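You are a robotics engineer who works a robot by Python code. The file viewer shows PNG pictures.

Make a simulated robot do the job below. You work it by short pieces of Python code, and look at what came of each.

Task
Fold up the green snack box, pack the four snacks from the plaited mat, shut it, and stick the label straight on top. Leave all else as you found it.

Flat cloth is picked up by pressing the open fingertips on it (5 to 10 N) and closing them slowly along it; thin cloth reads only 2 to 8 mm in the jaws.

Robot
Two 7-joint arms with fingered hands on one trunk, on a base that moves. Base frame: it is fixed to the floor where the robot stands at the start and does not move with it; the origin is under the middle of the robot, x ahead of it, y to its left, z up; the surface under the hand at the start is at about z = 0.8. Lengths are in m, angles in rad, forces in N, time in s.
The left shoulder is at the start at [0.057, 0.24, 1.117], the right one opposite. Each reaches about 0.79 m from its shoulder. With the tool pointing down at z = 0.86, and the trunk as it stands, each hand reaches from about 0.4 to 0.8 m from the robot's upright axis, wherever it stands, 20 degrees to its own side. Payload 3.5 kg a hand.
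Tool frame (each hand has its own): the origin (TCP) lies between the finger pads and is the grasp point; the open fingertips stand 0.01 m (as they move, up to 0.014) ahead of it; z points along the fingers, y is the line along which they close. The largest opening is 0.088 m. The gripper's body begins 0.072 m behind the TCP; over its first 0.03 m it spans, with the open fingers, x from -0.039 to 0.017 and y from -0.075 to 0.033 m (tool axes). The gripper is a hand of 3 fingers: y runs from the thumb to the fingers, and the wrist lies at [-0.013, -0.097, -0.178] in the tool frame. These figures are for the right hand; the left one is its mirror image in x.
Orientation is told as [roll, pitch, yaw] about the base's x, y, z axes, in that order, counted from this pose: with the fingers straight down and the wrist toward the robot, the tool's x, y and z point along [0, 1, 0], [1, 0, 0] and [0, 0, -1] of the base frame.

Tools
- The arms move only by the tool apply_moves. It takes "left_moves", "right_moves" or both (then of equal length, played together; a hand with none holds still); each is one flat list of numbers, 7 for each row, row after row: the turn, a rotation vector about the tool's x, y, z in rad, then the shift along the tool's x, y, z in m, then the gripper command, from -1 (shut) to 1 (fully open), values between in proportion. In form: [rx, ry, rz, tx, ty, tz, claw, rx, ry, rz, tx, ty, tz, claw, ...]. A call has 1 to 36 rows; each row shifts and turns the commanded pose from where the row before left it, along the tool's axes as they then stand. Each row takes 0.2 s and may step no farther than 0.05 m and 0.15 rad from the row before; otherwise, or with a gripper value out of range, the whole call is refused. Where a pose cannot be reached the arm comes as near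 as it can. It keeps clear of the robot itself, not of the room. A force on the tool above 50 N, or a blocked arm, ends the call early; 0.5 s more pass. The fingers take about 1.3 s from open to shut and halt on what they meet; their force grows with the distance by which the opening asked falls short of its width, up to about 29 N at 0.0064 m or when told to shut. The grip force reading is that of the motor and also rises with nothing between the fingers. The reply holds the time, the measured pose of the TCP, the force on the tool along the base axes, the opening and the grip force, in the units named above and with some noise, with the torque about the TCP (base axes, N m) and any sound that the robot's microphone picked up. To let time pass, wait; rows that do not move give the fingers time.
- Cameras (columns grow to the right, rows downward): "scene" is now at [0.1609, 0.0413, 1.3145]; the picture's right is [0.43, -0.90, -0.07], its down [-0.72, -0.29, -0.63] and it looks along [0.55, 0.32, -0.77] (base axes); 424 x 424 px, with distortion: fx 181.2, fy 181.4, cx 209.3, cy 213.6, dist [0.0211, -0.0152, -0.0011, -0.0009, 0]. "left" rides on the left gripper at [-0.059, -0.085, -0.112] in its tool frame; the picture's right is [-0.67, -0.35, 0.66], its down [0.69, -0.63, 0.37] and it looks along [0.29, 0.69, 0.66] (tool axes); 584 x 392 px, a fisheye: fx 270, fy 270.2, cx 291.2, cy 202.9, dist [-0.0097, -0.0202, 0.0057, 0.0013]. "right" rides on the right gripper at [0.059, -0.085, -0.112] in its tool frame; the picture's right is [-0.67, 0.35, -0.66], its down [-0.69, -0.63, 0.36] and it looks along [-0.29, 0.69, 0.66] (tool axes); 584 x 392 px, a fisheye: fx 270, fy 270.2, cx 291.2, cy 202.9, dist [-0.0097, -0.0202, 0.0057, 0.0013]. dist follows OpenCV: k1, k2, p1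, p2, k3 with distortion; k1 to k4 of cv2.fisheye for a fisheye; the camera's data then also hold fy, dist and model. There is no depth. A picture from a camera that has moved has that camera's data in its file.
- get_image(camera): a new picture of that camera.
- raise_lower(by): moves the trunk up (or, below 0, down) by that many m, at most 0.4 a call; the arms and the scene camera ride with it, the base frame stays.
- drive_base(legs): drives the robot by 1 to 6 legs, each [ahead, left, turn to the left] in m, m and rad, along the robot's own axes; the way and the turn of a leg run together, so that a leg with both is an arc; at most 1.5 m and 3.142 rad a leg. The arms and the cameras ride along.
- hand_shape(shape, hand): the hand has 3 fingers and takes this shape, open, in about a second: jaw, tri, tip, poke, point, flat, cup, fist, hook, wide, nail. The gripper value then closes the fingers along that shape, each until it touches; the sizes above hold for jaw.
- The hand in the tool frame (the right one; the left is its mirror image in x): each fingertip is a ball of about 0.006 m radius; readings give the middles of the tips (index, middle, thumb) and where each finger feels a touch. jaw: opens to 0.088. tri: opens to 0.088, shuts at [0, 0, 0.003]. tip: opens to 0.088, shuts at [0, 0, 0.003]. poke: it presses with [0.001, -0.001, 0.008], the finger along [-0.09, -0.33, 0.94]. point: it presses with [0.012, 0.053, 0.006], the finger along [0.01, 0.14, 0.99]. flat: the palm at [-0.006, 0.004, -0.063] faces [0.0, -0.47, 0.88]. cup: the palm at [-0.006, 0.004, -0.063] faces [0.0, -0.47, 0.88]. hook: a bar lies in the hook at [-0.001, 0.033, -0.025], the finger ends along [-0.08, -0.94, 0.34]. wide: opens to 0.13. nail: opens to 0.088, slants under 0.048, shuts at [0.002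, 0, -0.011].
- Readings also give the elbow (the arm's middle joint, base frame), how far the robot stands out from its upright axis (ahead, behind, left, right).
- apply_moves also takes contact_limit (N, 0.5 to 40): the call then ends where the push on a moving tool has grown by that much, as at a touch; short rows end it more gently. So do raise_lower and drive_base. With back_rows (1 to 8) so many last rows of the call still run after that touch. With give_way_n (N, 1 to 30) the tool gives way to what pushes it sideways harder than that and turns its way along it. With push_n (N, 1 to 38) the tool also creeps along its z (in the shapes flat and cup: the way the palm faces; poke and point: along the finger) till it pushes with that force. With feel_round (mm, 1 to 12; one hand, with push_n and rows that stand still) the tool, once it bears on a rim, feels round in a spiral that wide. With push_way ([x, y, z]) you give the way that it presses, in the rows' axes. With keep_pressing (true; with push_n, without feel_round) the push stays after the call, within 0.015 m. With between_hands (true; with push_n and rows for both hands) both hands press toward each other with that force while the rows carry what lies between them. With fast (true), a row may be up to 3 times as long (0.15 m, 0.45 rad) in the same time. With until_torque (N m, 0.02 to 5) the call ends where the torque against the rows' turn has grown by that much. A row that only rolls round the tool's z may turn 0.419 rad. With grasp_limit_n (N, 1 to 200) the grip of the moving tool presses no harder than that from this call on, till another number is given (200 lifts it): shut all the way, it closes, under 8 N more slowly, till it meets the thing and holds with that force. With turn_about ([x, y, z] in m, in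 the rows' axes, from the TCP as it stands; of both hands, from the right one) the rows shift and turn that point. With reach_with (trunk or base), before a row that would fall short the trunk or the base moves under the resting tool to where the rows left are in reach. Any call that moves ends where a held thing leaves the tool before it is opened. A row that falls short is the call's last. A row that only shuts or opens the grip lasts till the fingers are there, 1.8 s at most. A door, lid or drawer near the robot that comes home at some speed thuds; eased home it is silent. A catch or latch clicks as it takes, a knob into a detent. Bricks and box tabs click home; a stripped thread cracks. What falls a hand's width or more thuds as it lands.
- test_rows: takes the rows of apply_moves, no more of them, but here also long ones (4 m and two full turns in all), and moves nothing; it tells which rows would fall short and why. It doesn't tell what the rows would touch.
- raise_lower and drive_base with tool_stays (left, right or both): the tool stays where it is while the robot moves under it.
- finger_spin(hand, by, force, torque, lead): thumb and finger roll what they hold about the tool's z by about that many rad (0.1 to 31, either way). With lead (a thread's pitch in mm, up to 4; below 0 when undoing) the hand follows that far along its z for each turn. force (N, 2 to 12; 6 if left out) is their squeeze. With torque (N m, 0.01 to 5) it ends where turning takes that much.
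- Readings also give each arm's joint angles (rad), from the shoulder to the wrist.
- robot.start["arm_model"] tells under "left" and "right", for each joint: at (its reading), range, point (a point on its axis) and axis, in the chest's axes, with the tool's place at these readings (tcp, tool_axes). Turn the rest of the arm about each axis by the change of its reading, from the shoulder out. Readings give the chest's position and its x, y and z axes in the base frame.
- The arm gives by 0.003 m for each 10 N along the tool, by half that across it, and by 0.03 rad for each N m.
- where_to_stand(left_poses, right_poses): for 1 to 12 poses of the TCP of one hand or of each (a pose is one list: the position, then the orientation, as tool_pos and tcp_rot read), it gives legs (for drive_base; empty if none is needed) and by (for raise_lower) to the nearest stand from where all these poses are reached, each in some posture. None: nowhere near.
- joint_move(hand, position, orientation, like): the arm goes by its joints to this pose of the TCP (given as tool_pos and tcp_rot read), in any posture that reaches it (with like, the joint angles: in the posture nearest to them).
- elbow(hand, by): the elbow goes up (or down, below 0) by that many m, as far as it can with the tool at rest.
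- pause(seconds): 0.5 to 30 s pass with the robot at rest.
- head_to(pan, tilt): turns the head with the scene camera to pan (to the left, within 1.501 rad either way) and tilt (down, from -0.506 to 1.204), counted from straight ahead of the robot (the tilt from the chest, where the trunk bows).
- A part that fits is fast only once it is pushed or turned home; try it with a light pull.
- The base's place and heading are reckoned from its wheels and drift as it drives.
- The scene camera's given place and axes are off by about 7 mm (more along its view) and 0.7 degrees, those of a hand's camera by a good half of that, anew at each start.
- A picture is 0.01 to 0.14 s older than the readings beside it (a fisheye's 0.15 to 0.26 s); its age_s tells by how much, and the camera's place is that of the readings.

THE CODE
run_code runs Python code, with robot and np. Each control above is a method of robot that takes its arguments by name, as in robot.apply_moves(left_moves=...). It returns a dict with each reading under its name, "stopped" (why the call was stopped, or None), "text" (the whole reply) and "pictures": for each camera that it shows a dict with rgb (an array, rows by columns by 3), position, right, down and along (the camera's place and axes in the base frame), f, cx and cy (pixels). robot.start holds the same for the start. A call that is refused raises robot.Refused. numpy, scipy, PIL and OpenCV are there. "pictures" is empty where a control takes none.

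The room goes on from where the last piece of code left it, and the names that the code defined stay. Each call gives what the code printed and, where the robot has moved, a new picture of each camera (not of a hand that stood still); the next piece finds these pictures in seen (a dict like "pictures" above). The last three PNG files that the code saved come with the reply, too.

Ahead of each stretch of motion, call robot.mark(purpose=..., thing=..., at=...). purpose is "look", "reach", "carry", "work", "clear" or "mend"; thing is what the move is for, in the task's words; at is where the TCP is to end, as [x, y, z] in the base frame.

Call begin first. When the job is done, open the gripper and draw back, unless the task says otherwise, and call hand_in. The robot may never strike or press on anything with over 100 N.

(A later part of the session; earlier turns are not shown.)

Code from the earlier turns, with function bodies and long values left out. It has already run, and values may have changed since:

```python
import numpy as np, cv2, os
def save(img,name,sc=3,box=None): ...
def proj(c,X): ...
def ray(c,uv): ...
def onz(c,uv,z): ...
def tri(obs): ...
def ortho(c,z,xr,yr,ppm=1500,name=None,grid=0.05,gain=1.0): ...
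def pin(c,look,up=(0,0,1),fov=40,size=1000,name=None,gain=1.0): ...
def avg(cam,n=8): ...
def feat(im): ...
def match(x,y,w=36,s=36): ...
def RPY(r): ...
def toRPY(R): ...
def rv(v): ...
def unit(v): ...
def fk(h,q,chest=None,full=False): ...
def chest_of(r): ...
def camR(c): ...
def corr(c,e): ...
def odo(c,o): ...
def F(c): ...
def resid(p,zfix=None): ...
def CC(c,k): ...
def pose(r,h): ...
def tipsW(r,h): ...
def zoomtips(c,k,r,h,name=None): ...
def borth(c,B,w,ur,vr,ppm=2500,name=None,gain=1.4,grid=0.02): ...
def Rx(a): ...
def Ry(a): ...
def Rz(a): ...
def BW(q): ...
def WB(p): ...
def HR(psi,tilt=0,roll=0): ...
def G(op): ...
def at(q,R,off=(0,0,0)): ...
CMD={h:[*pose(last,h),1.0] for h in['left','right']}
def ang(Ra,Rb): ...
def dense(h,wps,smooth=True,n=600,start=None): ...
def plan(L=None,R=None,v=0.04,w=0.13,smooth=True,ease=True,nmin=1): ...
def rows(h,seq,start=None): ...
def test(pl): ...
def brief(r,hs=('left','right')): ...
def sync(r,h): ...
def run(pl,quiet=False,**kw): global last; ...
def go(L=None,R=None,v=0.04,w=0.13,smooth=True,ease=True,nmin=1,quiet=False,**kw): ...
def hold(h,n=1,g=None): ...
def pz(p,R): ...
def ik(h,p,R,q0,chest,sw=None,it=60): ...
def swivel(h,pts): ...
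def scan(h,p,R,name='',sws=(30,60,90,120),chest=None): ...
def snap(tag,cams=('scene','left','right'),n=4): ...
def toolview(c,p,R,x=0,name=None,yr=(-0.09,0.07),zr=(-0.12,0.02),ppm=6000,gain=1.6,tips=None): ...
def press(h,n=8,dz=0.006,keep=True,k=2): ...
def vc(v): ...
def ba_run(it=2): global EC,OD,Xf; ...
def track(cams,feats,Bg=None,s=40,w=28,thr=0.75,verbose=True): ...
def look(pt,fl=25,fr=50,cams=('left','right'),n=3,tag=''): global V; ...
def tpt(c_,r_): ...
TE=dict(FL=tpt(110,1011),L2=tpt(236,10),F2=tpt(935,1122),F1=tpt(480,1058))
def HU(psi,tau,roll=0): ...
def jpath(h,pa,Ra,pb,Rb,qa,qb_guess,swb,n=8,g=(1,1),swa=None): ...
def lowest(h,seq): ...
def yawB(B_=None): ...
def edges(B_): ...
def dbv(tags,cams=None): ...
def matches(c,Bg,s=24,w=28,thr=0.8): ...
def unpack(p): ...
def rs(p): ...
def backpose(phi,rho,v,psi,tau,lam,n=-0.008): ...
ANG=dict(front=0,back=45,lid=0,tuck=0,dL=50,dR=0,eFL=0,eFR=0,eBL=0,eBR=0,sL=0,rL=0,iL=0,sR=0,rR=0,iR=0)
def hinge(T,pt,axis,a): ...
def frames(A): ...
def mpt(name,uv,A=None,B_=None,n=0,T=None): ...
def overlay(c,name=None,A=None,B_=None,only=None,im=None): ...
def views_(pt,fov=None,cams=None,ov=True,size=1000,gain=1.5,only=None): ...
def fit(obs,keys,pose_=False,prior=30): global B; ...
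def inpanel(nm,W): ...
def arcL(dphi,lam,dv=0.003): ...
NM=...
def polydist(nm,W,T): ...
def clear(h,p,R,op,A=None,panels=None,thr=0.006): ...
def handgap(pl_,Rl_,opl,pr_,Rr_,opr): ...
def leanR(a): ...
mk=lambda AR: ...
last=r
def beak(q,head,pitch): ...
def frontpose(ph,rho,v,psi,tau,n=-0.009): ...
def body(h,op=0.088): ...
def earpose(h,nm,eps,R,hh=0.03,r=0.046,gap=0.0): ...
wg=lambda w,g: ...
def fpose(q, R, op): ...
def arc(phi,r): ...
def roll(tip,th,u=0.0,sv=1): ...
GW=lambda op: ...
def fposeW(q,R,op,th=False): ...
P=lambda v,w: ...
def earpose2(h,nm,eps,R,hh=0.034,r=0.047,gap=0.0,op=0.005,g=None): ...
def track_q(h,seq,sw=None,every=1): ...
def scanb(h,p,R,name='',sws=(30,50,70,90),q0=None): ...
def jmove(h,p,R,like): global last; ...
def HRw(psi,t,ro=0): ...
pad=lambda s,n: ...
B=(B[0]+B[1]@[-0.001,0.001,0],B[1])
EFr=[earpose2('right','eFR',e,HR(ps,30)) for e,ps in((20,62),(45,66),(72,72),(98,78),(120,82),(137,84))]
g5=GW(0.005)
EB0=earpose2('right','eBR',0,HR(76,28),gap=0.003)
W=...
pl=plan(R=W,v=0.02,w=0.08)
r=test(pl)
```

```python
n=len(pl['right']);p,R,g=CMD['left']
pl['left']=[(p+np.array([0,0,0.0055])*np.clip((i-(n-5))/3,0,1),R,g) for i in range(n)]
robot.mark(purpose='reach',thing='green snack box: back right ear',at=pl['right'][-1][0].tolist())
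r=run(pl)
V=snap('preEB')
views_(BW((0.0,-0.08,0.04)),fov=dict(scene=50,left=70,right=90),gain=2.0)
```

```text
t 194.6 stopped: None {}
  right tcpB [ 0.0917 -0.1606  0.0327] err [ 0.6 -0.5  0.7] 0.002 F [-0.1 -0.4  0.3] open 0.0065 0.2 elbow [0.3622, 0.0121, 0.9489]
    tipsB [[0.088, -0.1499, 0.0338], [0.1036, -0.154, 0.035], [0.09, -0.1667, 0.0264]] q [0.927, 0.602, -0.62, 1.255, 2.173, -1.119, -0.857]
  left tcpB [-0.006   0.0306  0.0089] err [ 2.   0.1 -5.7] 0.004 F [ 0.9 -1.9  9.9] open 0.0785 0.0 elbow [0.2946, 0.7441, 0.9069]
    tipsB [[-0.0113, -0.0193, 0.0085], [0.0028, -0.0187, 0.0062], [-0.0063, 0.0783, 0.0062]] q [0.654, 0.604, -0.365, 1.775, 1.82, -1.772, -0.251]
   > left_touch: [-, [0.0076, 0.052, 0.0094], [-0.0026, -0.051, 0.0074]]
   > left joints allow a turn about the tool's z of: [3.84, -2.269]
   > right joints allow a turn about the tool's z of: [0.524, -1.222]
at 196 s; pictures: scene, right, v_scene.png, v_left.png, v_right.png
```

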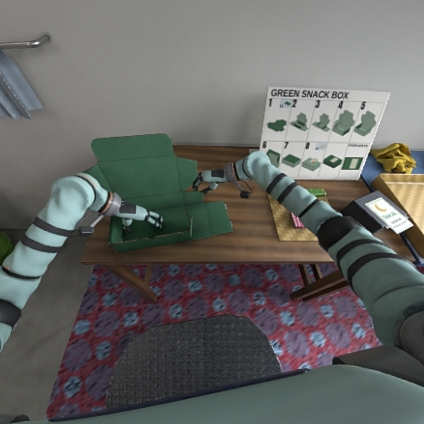

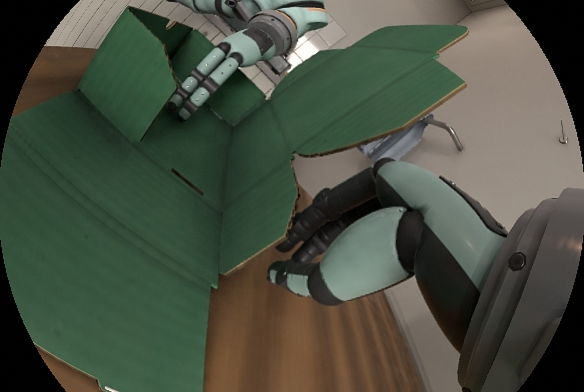

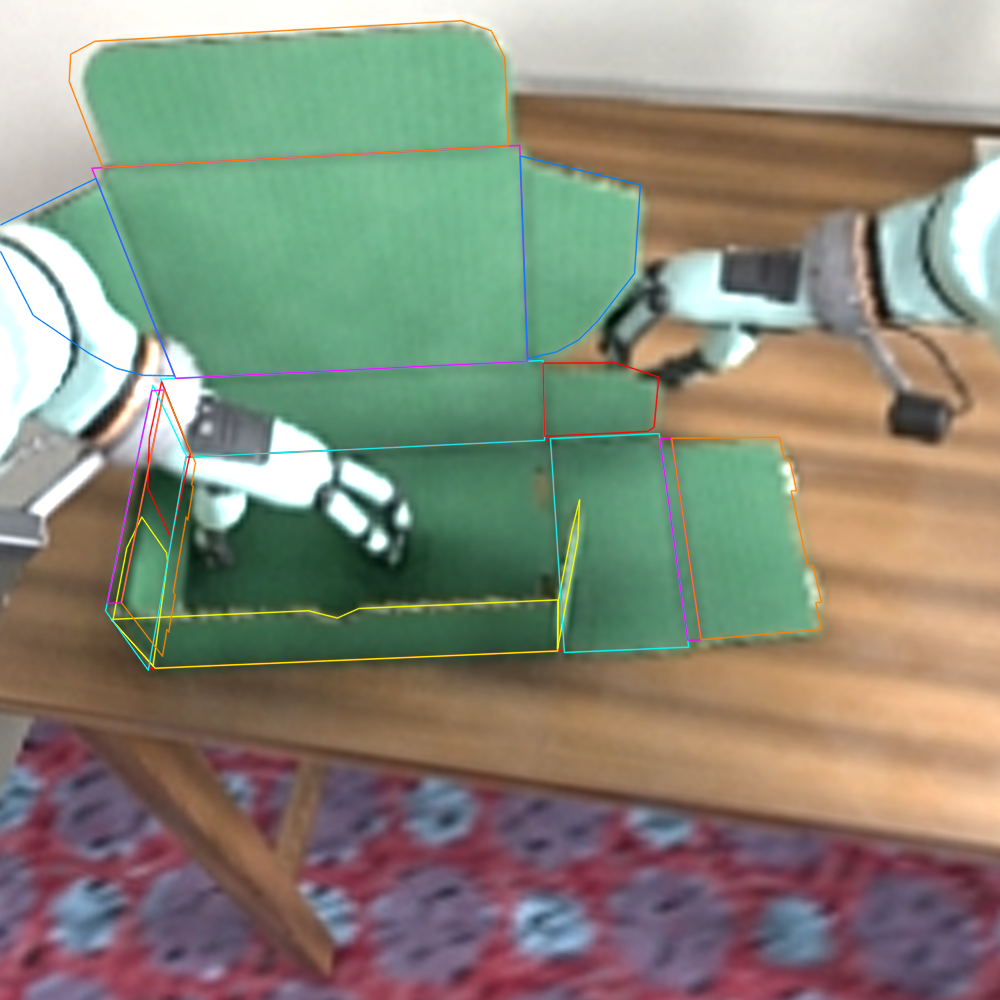

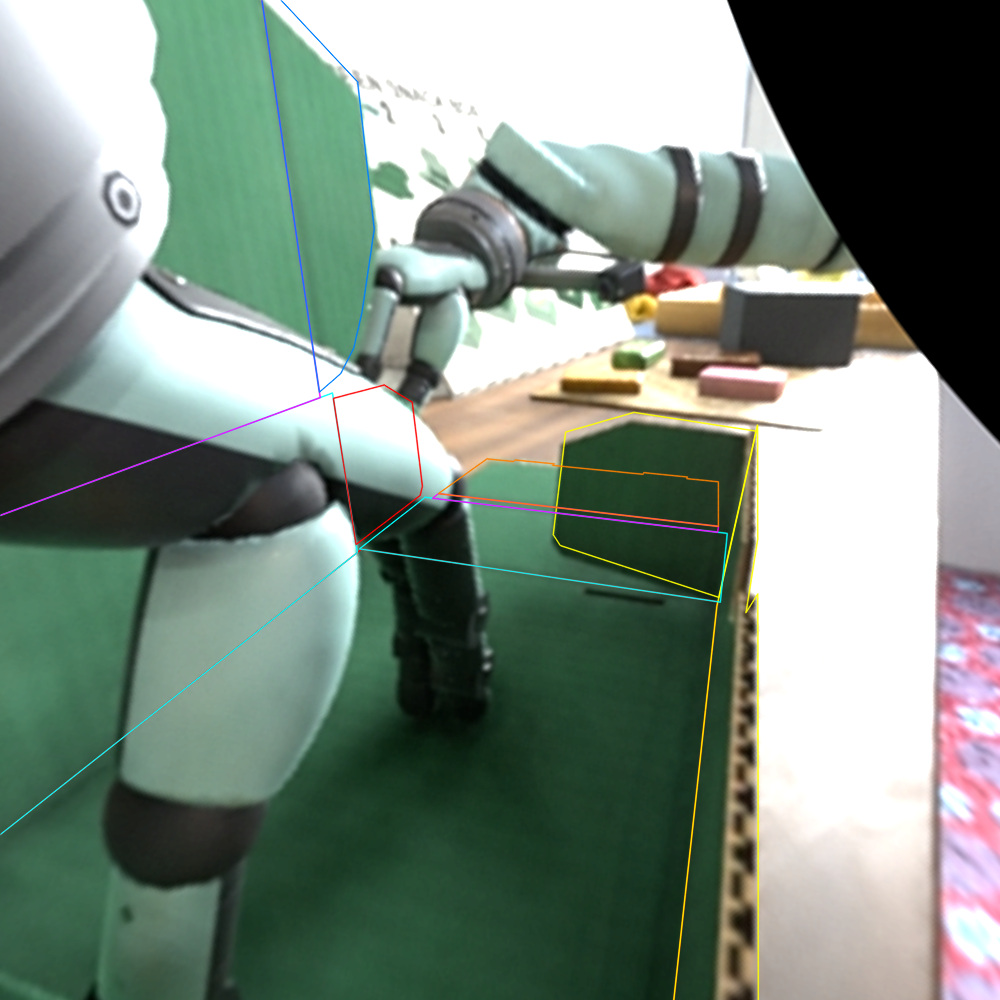

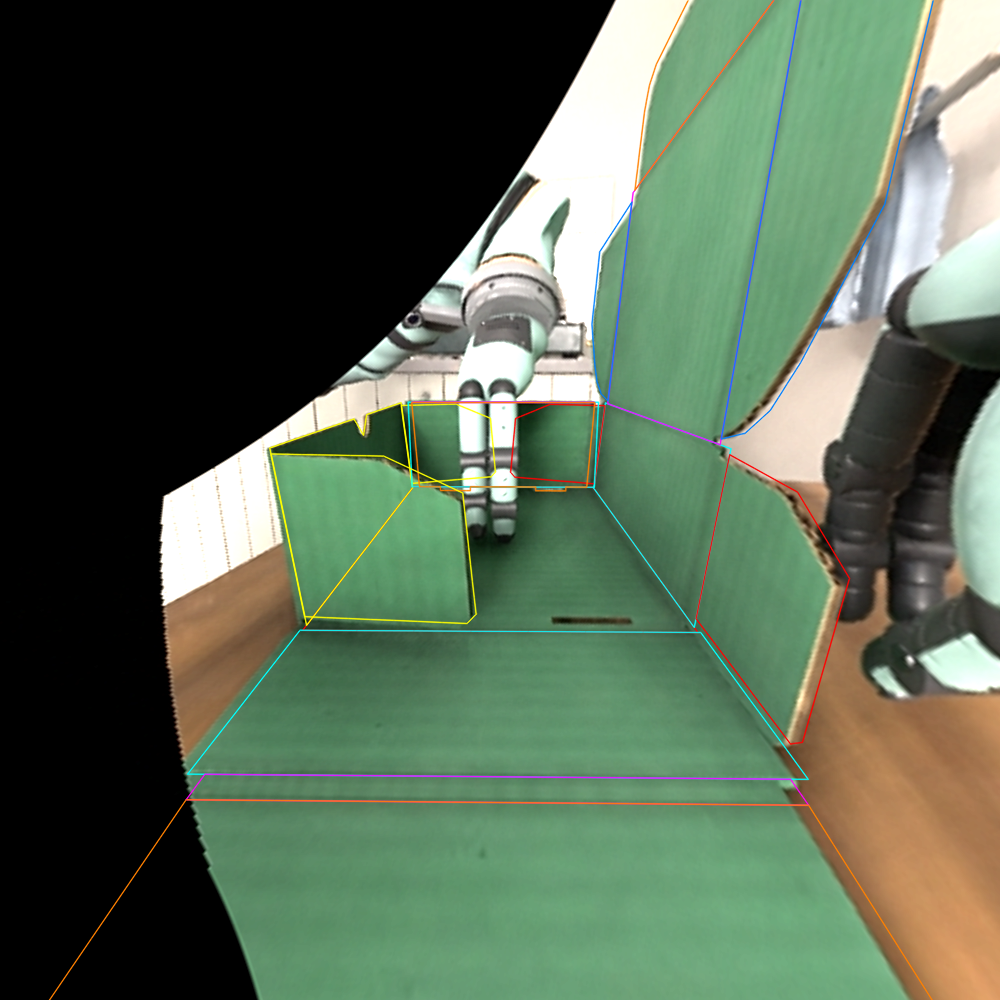

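```python
T0=tipsW(last,'left')[2].copy();T0[2]=0
def rotabout(x,a,c=T0): return (c+Rz(a)@(x[0]-c),Rz(a)@x[1],x[2])
p,R,g=CMD['left'];L0=(p+[0,0,0.0042],R,g)
p,R,g=CMD['right'];R1=(p+B[1]@[-0.003,0.005,0],R,g)
angs=[0,0,-1,-3,-5.5,-8.5,-11.5,-14.5,-17.5,-20.5,-23,-25.5,-27.2,-28.2,-28.5]
pl={'left':[rotabout(L0,a) for a in angs],'right':[rotabout(R1,a) for a in angs]}
r=robot.test_rows(**{h+'_moves':rows(h,s) for h,s in pl.items()});print(r['text'])
if 'every row is in reach' in r['text']:
    robot.mark(purpose='work',thing='green snack box: swing the right flap over the table edge',at=pl['right'][-1][0].tolist())
    r=run(pl)
    V=snap('rot3');o,Rb,_=rotabout((B[0],B[1],0),-28.5);B=(o,Rb)
    views_(BW((0.0,-0.08,0.04)),fov=dict(scene=60,left=80,right=90),gain=2.0)
```

```text
every row is in reach
left fingertips at the last pose, as now bent (base frame): [[0.476, 0.456, 0.811], [0.489, 0.45, 0.81], [0.52, 0.541, 0.81]]
right fingertips at the last pose, as now bent (base frame): [[0.514, 0.3, 0.835], [0.525, 0.291, 0.835], [0.507, 0.284, 0.828]]
t 201.8 stopped: None {}
  left tcpB [-0.0303  0.0375  0.0111] err [ 0.3  0.3 -7.7] 0.01 F [0.3 0.2 0.5] open 0.0874 0.0 elbow [0.3193, 0.7455, 0.9292]
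    tipsB [[-0.0586, -0.0039, 0.0105], [-0.0471, -0.0111, 0.0089], [-0.0069, 0.0804, 0.0088]] q [0.771, 0.648, -0.485, 1.663, 2.173, -2.005, -0.536]
  right tcpB [-0.0338 -0.1719  0.031 ] err [ 0.9 -0.  -1. ] 0.002 F [-0.  -0.5 -0.2] open 0.0065 0.0 elbow [0.2289, -0.068, 0.8983]
    tipsB [[-0.032, -0.1607, 0.032], [-0.0202, -0.1718, 0.0333], [-0.0383, -0.1765, 0.0248]] q [0.41, 0.771, -0.557, 2.15, 0.955, -0.782, 0.248]
   > left joints allow a turn about the tool's z of: [3.491, -2.793]
   > right joints allow a turn about the tool's z of: [1.222, -5.76]
at 202 s; pictures: scene, right, left, v_scene.png, v_left.png, v_right.png
```

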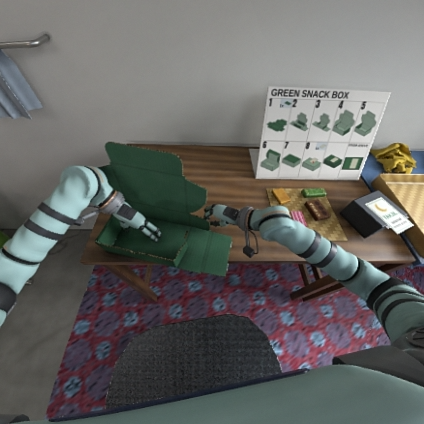

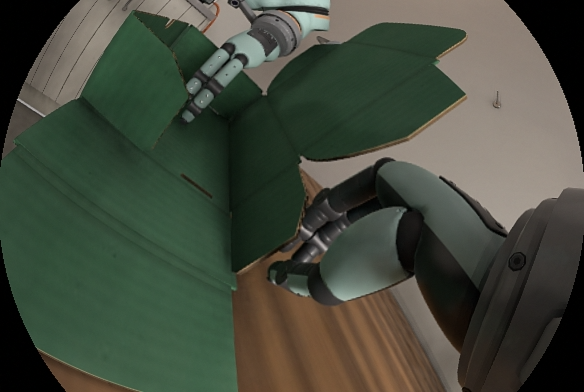

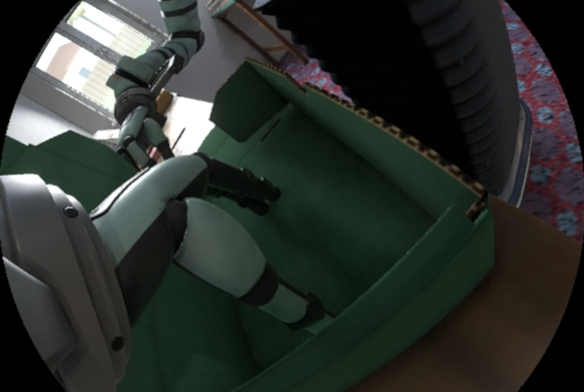

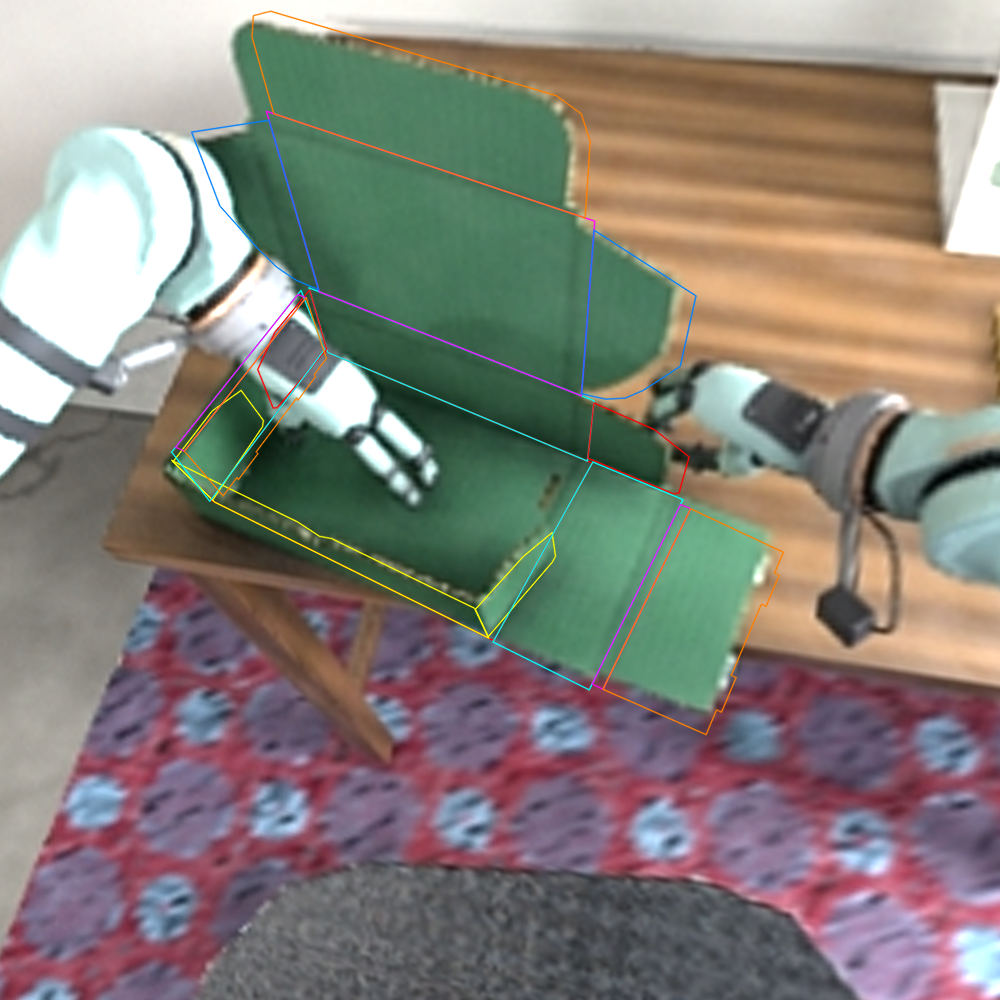

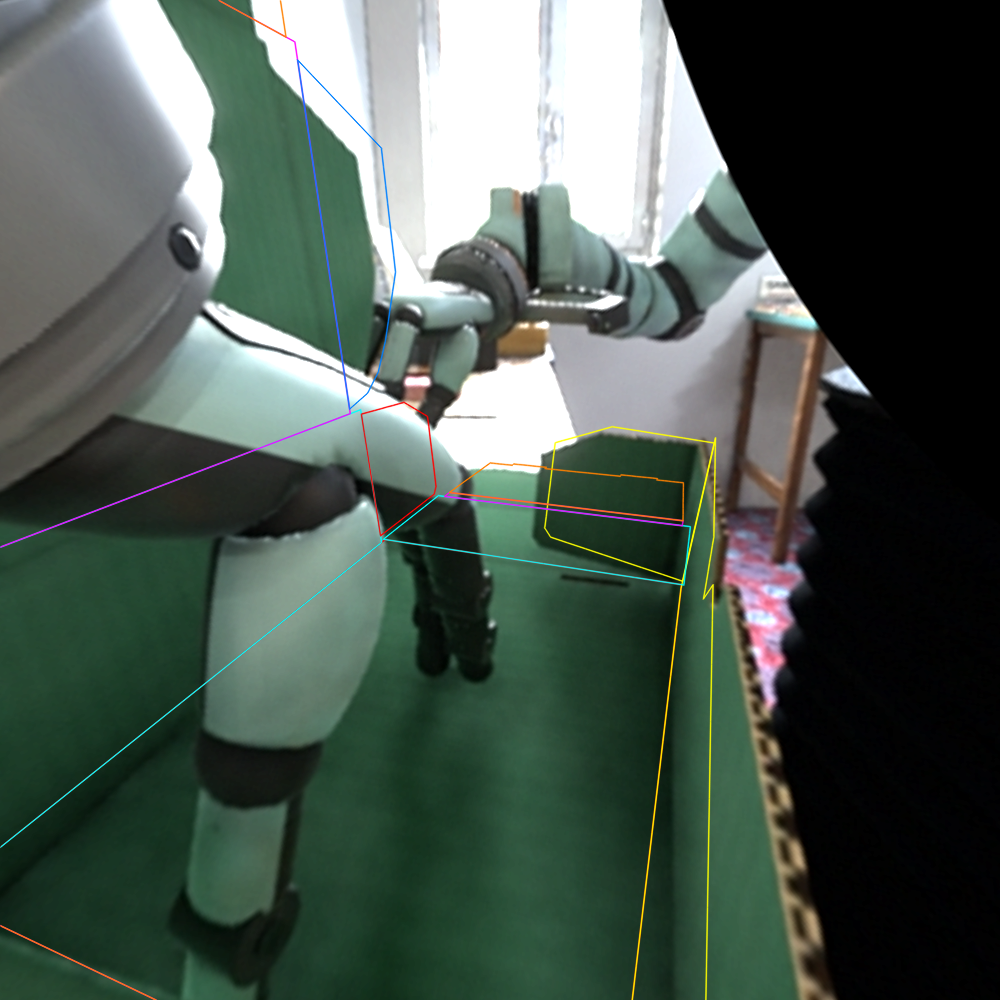

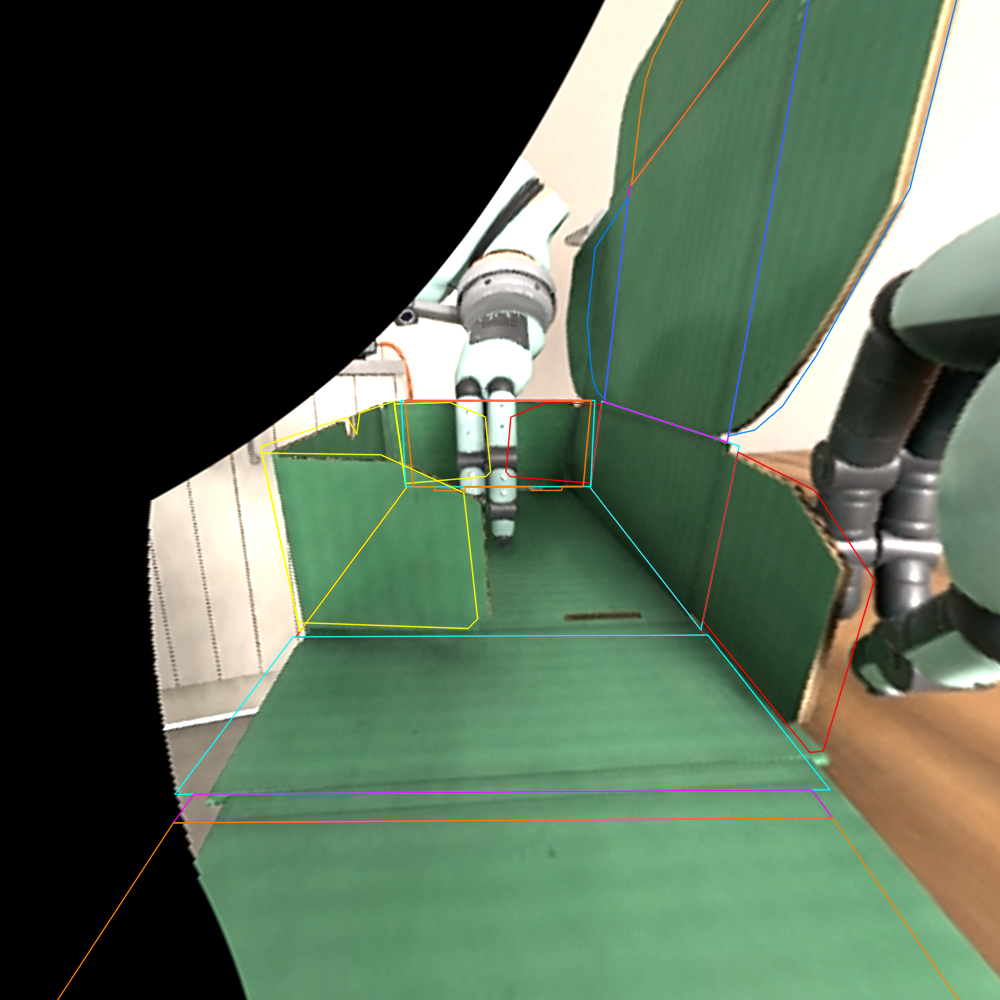

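```python
obs=[('scene','iR',(-0.064,-0.2455),(711,711)),('scene','iR',(0.064,-0.2455),(770,535)),('scene','back',(0.135,-0.098),(572,390)),('scene','front',(-0.135,0.1065),(167,470)),
('right','base',(0.022,-0.103),(566,617)),('right','base',(0.051,-0.103),(641,614)),('right','sR',(-0.071,-0.175),(208,800)),('right','sR',(0.071,-0.175),(828,762)),('right','front',(-0.135,-0.1065),(273,457)),('right','front',(-0.135,0.1065),(386,404)),('right','base',(0.07,-0.108),(706,620)),('right','eBR',(0.118,-0.1715),(843,562)),
('left','base',(-0.022,-0.103),(562,576)),('left','base',(-0.051,-0.103),(628,583)),('left','iR',(0.064,-0.2455),(470,468))][:-1]
fit(obs,['back','front','eBR'],pose_=True,prior=10);edges(B)
print(WB(tipsW(last,'left')),WB(tipsW(last,'right')))
sync(last,'left');p,R,g=CMD['left']
Lt=(BW((-0.006,0.036,0.0105)),HR(-91,1.2),1)
r=None
robot.mark(purpose='work',thing='green snack box: hold the floor down',at=Lt[0].tolist())
r=run({'left':[Lt,(Lt[0]+[0,0,-0.004],Lt[1],1),(Lt[0]+[0,0,-0.008],Lt[1],1),(Lt[0]+[0,0,-0.009],Lt[1],1)]})
```

```text
{'back': np.float64(85.5), 'front': np.float64(87.5), 'eBR': np.float64(5.7)} [0.4939 0.4723 0.802 ] -21.28 res mm [4.3 4.6 1.3 1.5 0.4 1.3 2.1 1.6 4.  3.  2.5 0.1 1.3 0.9]
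left edge v at u=-.07,.07,.175,.22: [np.float64(0.174), np.float64(0.21), np.float64(0.237), np.float64(0.248)]  front edge u at v=.11,.06,0,-.11: [np.float64(-0.105), np.float64(-0.093), np.float64(-0.078), np.float64(-0.05)]
[[-0.0105 -0.022   0.0105]
 [ 0.0029 -0.0235  0.0089]
 [ 0.0003  0.0763  0.0088]] [[ 0.0805 -0.1524  0.032 ]
 [ 0.0958 -0.1574  0.0333]
 [ 0.0815 -0.1693  0.0248]]
t 202.9 stopped: None {}
  left tcpB [-0.0065  0.0365  0.0084] err [-0.3  0.6  6.9] 0.012 F [-0.8  1.3 17.3] open 0.0822 0.0 elbow [0.3131, 0.7471, 0.9233]
    tipsB [[-0.0122, -0.0134, 0.0082], [0.0022, -0.0133, 0.0079], [-0.0055, 0.0885, 0.0061]] q [0.733, 0.646, -0.44, 1.669, 2.154, -2.007, -0.531]
   > left_touch: [-, [0.0082, 0.0514, 0.009], [-0.0002, -0.052, 0.0046]]
   > left joints allow a turn about the tool's z of: [3.491, -2.793]
at 203 s; pictures: scene, left
```

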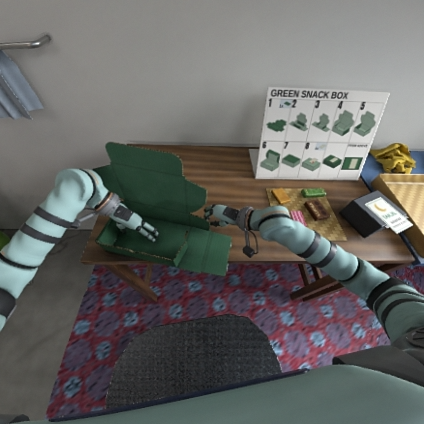

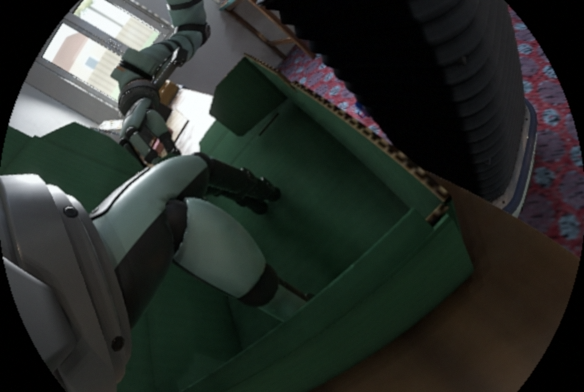

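```python
EBr=[earpose2('right','eBR',e,HR(ps,30)) for e,ps in((22,82),(45,86),(72,90),(98,93),(120,94),(138,94))]
pl=plan(R=EBr,v=0.014,w=0.08)
for (p,R,g),e in zip(EBr,(22,45,72,98,120,138)):
    A=dict(ANG,eBR=e);print(e,np.round(WB(p),3),clear('right',p,R,0.005,A,['front','back','lid','dR','eFR','sR','iR','base'],0.01))
robot.mark(purpose='work',thing='green snack box: back right ear',at=pl['right'][-1][0].tolist())
r=run(pl);print(r['left_contact_force'])
V=snap('eBR');ANG.update(eBR=136)
views_(BW((0.0,-0.08,0.04)),fov=dict(scene=55,left=80,right=90),gain=2.0)
```

```text
22 [ 0.068 -0.162  0.034] ['mPIP/dR 9']
45 [ 0.048 -0.155  0.035] []
72 [ 0.033 -0.142  0.037] []
98 [ 0.024 -0.126  0.037] []
120 [ 0.022 -0.108  0.037] []
138 [ 0.025 -0.093  0.037] []
t 206.1 stopped: None {}
  right tcpB [ 0.0257 -0.093   0.0373] err [ 0.2 -0.1  0.1] 0.005 F [-1.2 -0.2  0.8] open 0.0066 0.1 elbow [0.298, -0.0421, 0.9223]
    tipsB [[0.0189, -0.0841, 0.0387], [0.0343, -0.0834, 0.0396], [0.0259, -0.0992, 0.0308]] q [0.689, 0.749, -0.836, 2.019, 1.286, -0.639, -0.101]
   > left_touch: [-, [0.008, 0.0538, 0.0087], [0.0001, -0.052, 0.0058]]
   > right_touch: [-, [-0.0151, 0.0251, -0.003], -]
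   > right joints allow a turn about the tool's z of: [1.396, -5.934]
[1.0, 3.1, 17.3]
at 206 s; pictures: scene, right, v_scene.png, v_left.png, v_right.png
```

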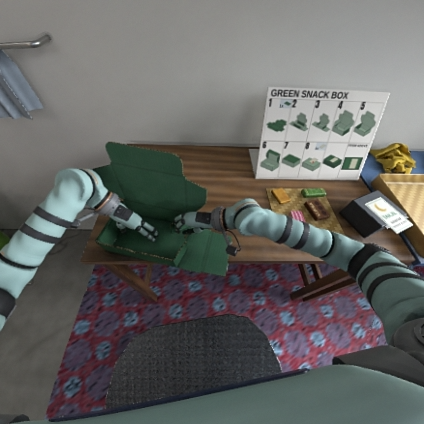

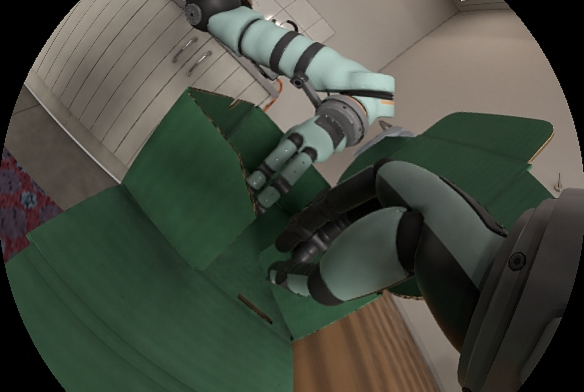

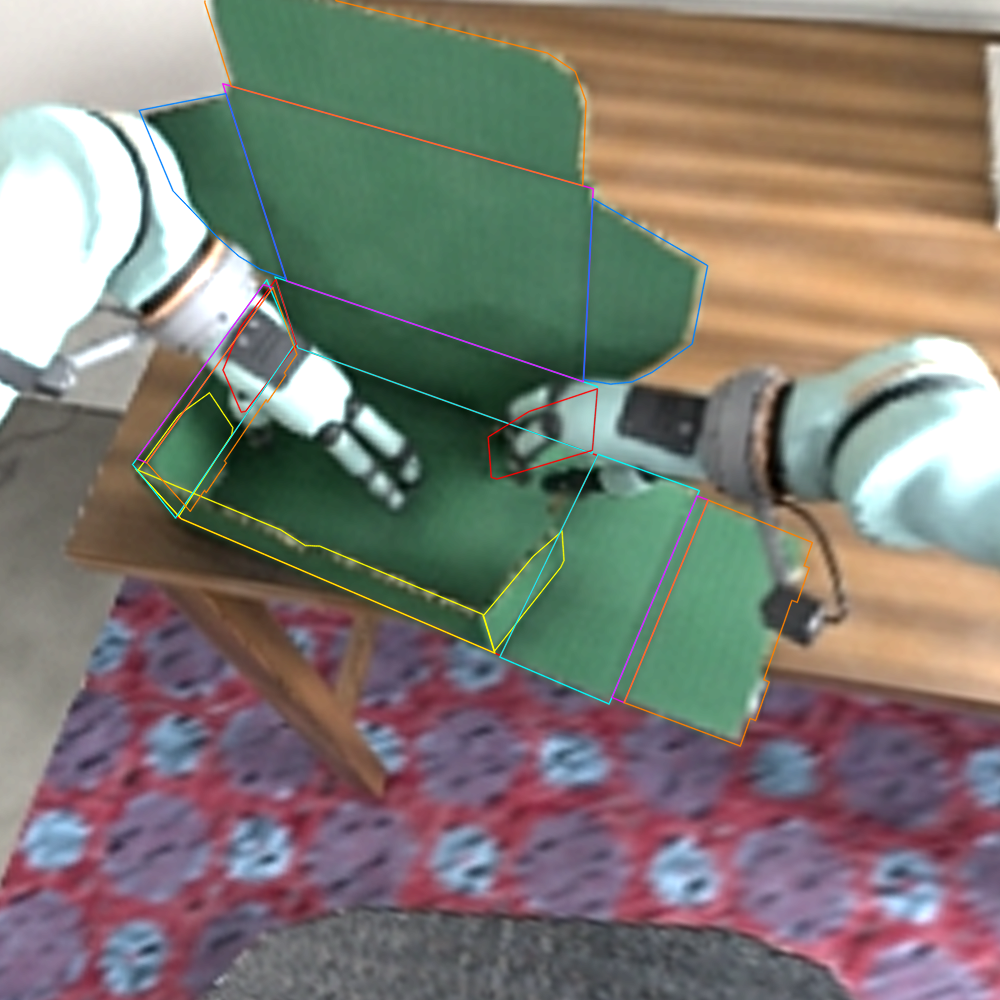

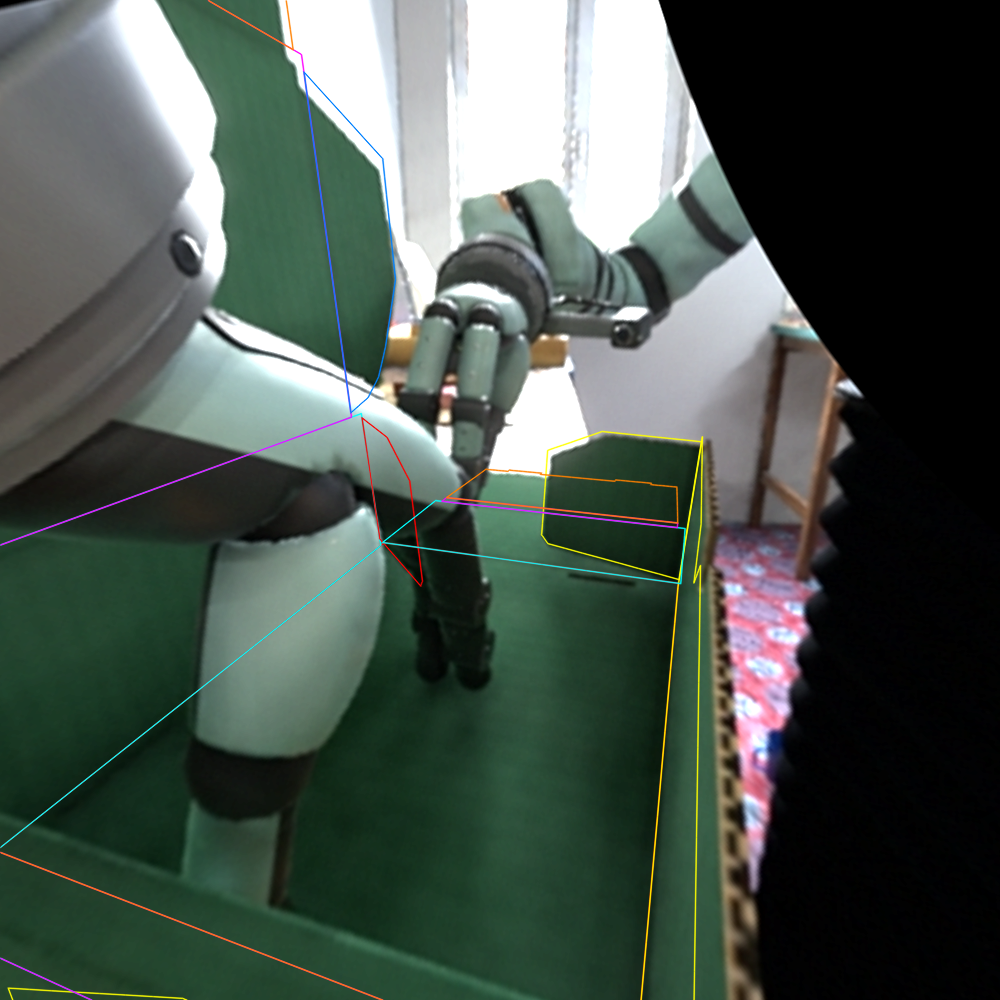

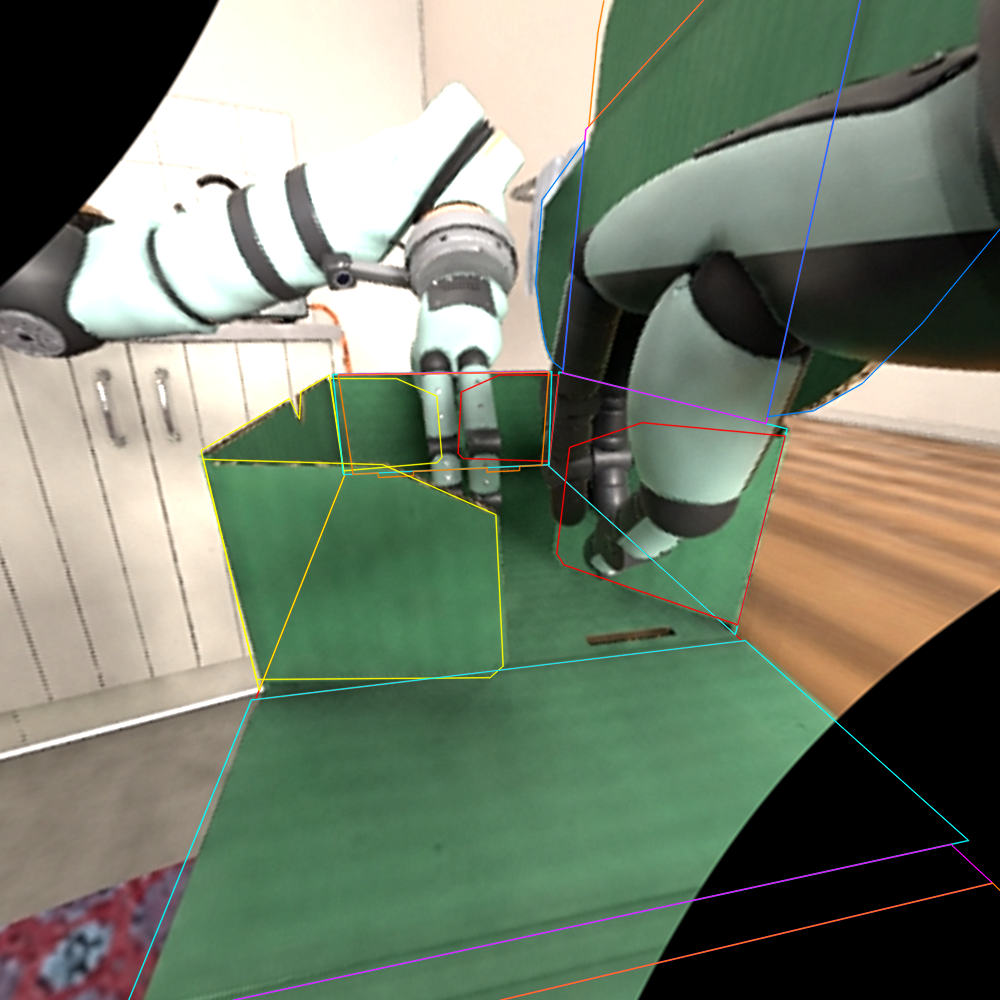

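```python
def tabclear(h,p,R,op):
    P_,r_=body(h,op);W_=p+P_@R.T
    a,c=np.array(TE['FL'])[:2],np.array(TE['F2'])[:2];t=(c-a)/np.linalg.norm(c-a);nrm=np.array([t[1],-t[0]]);nrm*=-np.sign(nrm[0])
    dh=(W_[:,:2]-a)@nrm;dz=W_[:,2]-0.8
    d=np.where((dh>0)&(dz>0),np.hypot(dh,dz),np.maximum(dh,dz))-r_;i=d.argmin();return '%s %.0f'%(NM[i],d[i]*1000)
W=[fposeW((0.027,-0.125,0.042),HR(93,32),0.005),fposeW((0.012,-0.185,0.05),HR(90,38),0.015),fposeW((-0.022,-0.245,0.046),HR(86,47),0.045),fposeW((-0.046,-0.272,0.012),HR(82,55),0.075),fposeW((-0.048,-0.266,-0.028),HR(82,58),0.088),fposeW((-0.048,-0.25,-0.038),HR(82,58),0.088)]
pl=plan(R=W,v=0.022,w=0.09)
for p,R,g in pl['right']: print(np.round(WB(p),3),round(g,2),tabclear('right',p,R,(g+1)*0.065),clear('right',p,R,(g+1)*0.065,None,['sR','rR','iR','eFR','dR'],0.01))
track_q('right',pl['right'],45,4)
r=test(pl)
```

```text
[ 0.027 -0.101  0.038] -0.92 thumb 29 []
[ 0.028 -0.122  0.039] -0.92 thumb 30 []
[ 0.027 -0.143  0.041] -0.9 thumb 31 []
[ 0.023 -0.164  0.042] -0.85 thumb 31 []
[ 0.017 -0.184  0.044] -0.8 thumb 31 []
[ 0.009 -0.204  0.044] -0.73 thumb 30 []
[ 0.001 -0.223  0.041] -0.61 thumb 24 []
[-0.008 -0.241  0.037] -0.49 thumb 17 []
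[-0.019 -0.259  0.031] -0.37 thumb 10 []
[-0.029 -0.274  0.021] -0.22 thumb 20 []
[-0.039 -0.287  0.008] -0.09 mid 32 []
[-0.047 -0.296 -0.01 ] 0.05 mid 27 []
[-0.05  -0.298 -0.03 ] 0.19 mid 21 []
[-0.051 -0.297 -0.051] 0.27 mid 20 []
[-0.052 -0.293 -0.071] 0.35 mid 20 []
[-0.052 -0.283 -0.077] 0.35 mid 18 []
[-0.052 -0.278 -0.079] 0.35 mid 17 []
0 [ 0.027 -0.101  0.038] e0.000 [ 0.52  0.59 -0.6   2.02  1.39 -0.9  -0.22] wr [0.44 0.2  0.94] elb [ 0.26 -0.01  0.88]
4 [ 0.017 -0.184  0.044] e0.000 [ 0.19  0.67 -0.36  2.19  1.61 -0.88 -0.5 ] wr [0.39 0.12 0.93] elb [ 0.17 -0.05  0.87]
8 [-0.019 -0.259  0.031] e0.000 [-0.22  0.58 -0.11  2.24  2.   -0.94 -1.  ] wr [0.31 0.06 0.89] elb [ 0.04 -0.04  0.87]
12 [-0.05  -0.298 -0.03 ] e0.000 [-0.42  0.36 -0.03  2.01  2.39 -1.19 -1.48] wr [0.25 0.03 0.79] elb [-0.02  0.02  0.87]
16 [-0.052 -0.278 -0.079] e0.000 [-0.33  0.38 -0.17  1.78  2.54 -1.16 -1.74] wr [0.26 0.05 0.73] elb [-0.    0.02  0.86]
every row is in reach
right fingertips at the last pose, as now bent (base frame): [[0.344, 0.241, 0.728], [0.356, 0.234, 0.728], [0.343, 0.229, 0.713]]
at 206 s; pictures: scene
```

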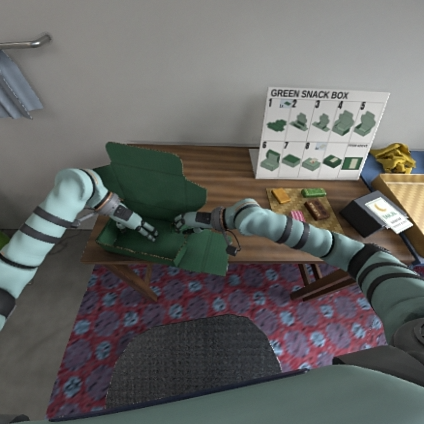

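```python
robot.mark(purpose='reach',thing='green snack box: right side wall',at=pl['right'][-1][0].tolist())
r=run(pl);print(r['left_contact_force'])
V=snap('presR');ANG.update(eBR=77)
views_(BW((-0.02,-0.17,0.01)),fov=dict(scene=50,left=60,right=95),gain=2.0)
```

```text
t 209.9 stopped: None {}
  right tcpB [-0.0521 -0.2776 -0.0794] err [-0.1  0.4 -0.1] 0.004 F [-0.5 -0.5 -0.1] open 0.0876 0.1 elbow [0.0027, 0.0097, 0.8604]
    tipsB [[-0.0529, -0.2495, -0.04], [-0.0379, -0.2497, -0.0385], [-0.0559, -0.3037, -0.122]] q [-0.33, 0.417, -0.209, 1.785, 2.576, -1.121, -1.791]
   > left_touch: [-, [0.0089, 0.0531, 0.0096], [-0.0027, -0.0538, 0.006]]
   > right joints allow a turn about the tool's z of: [4.363, -6.109]
[0.0, 2.9, 18.7]
at 211 s; pictures: scene, right, left, v_scene.png, v_left.png, v_right.png
```

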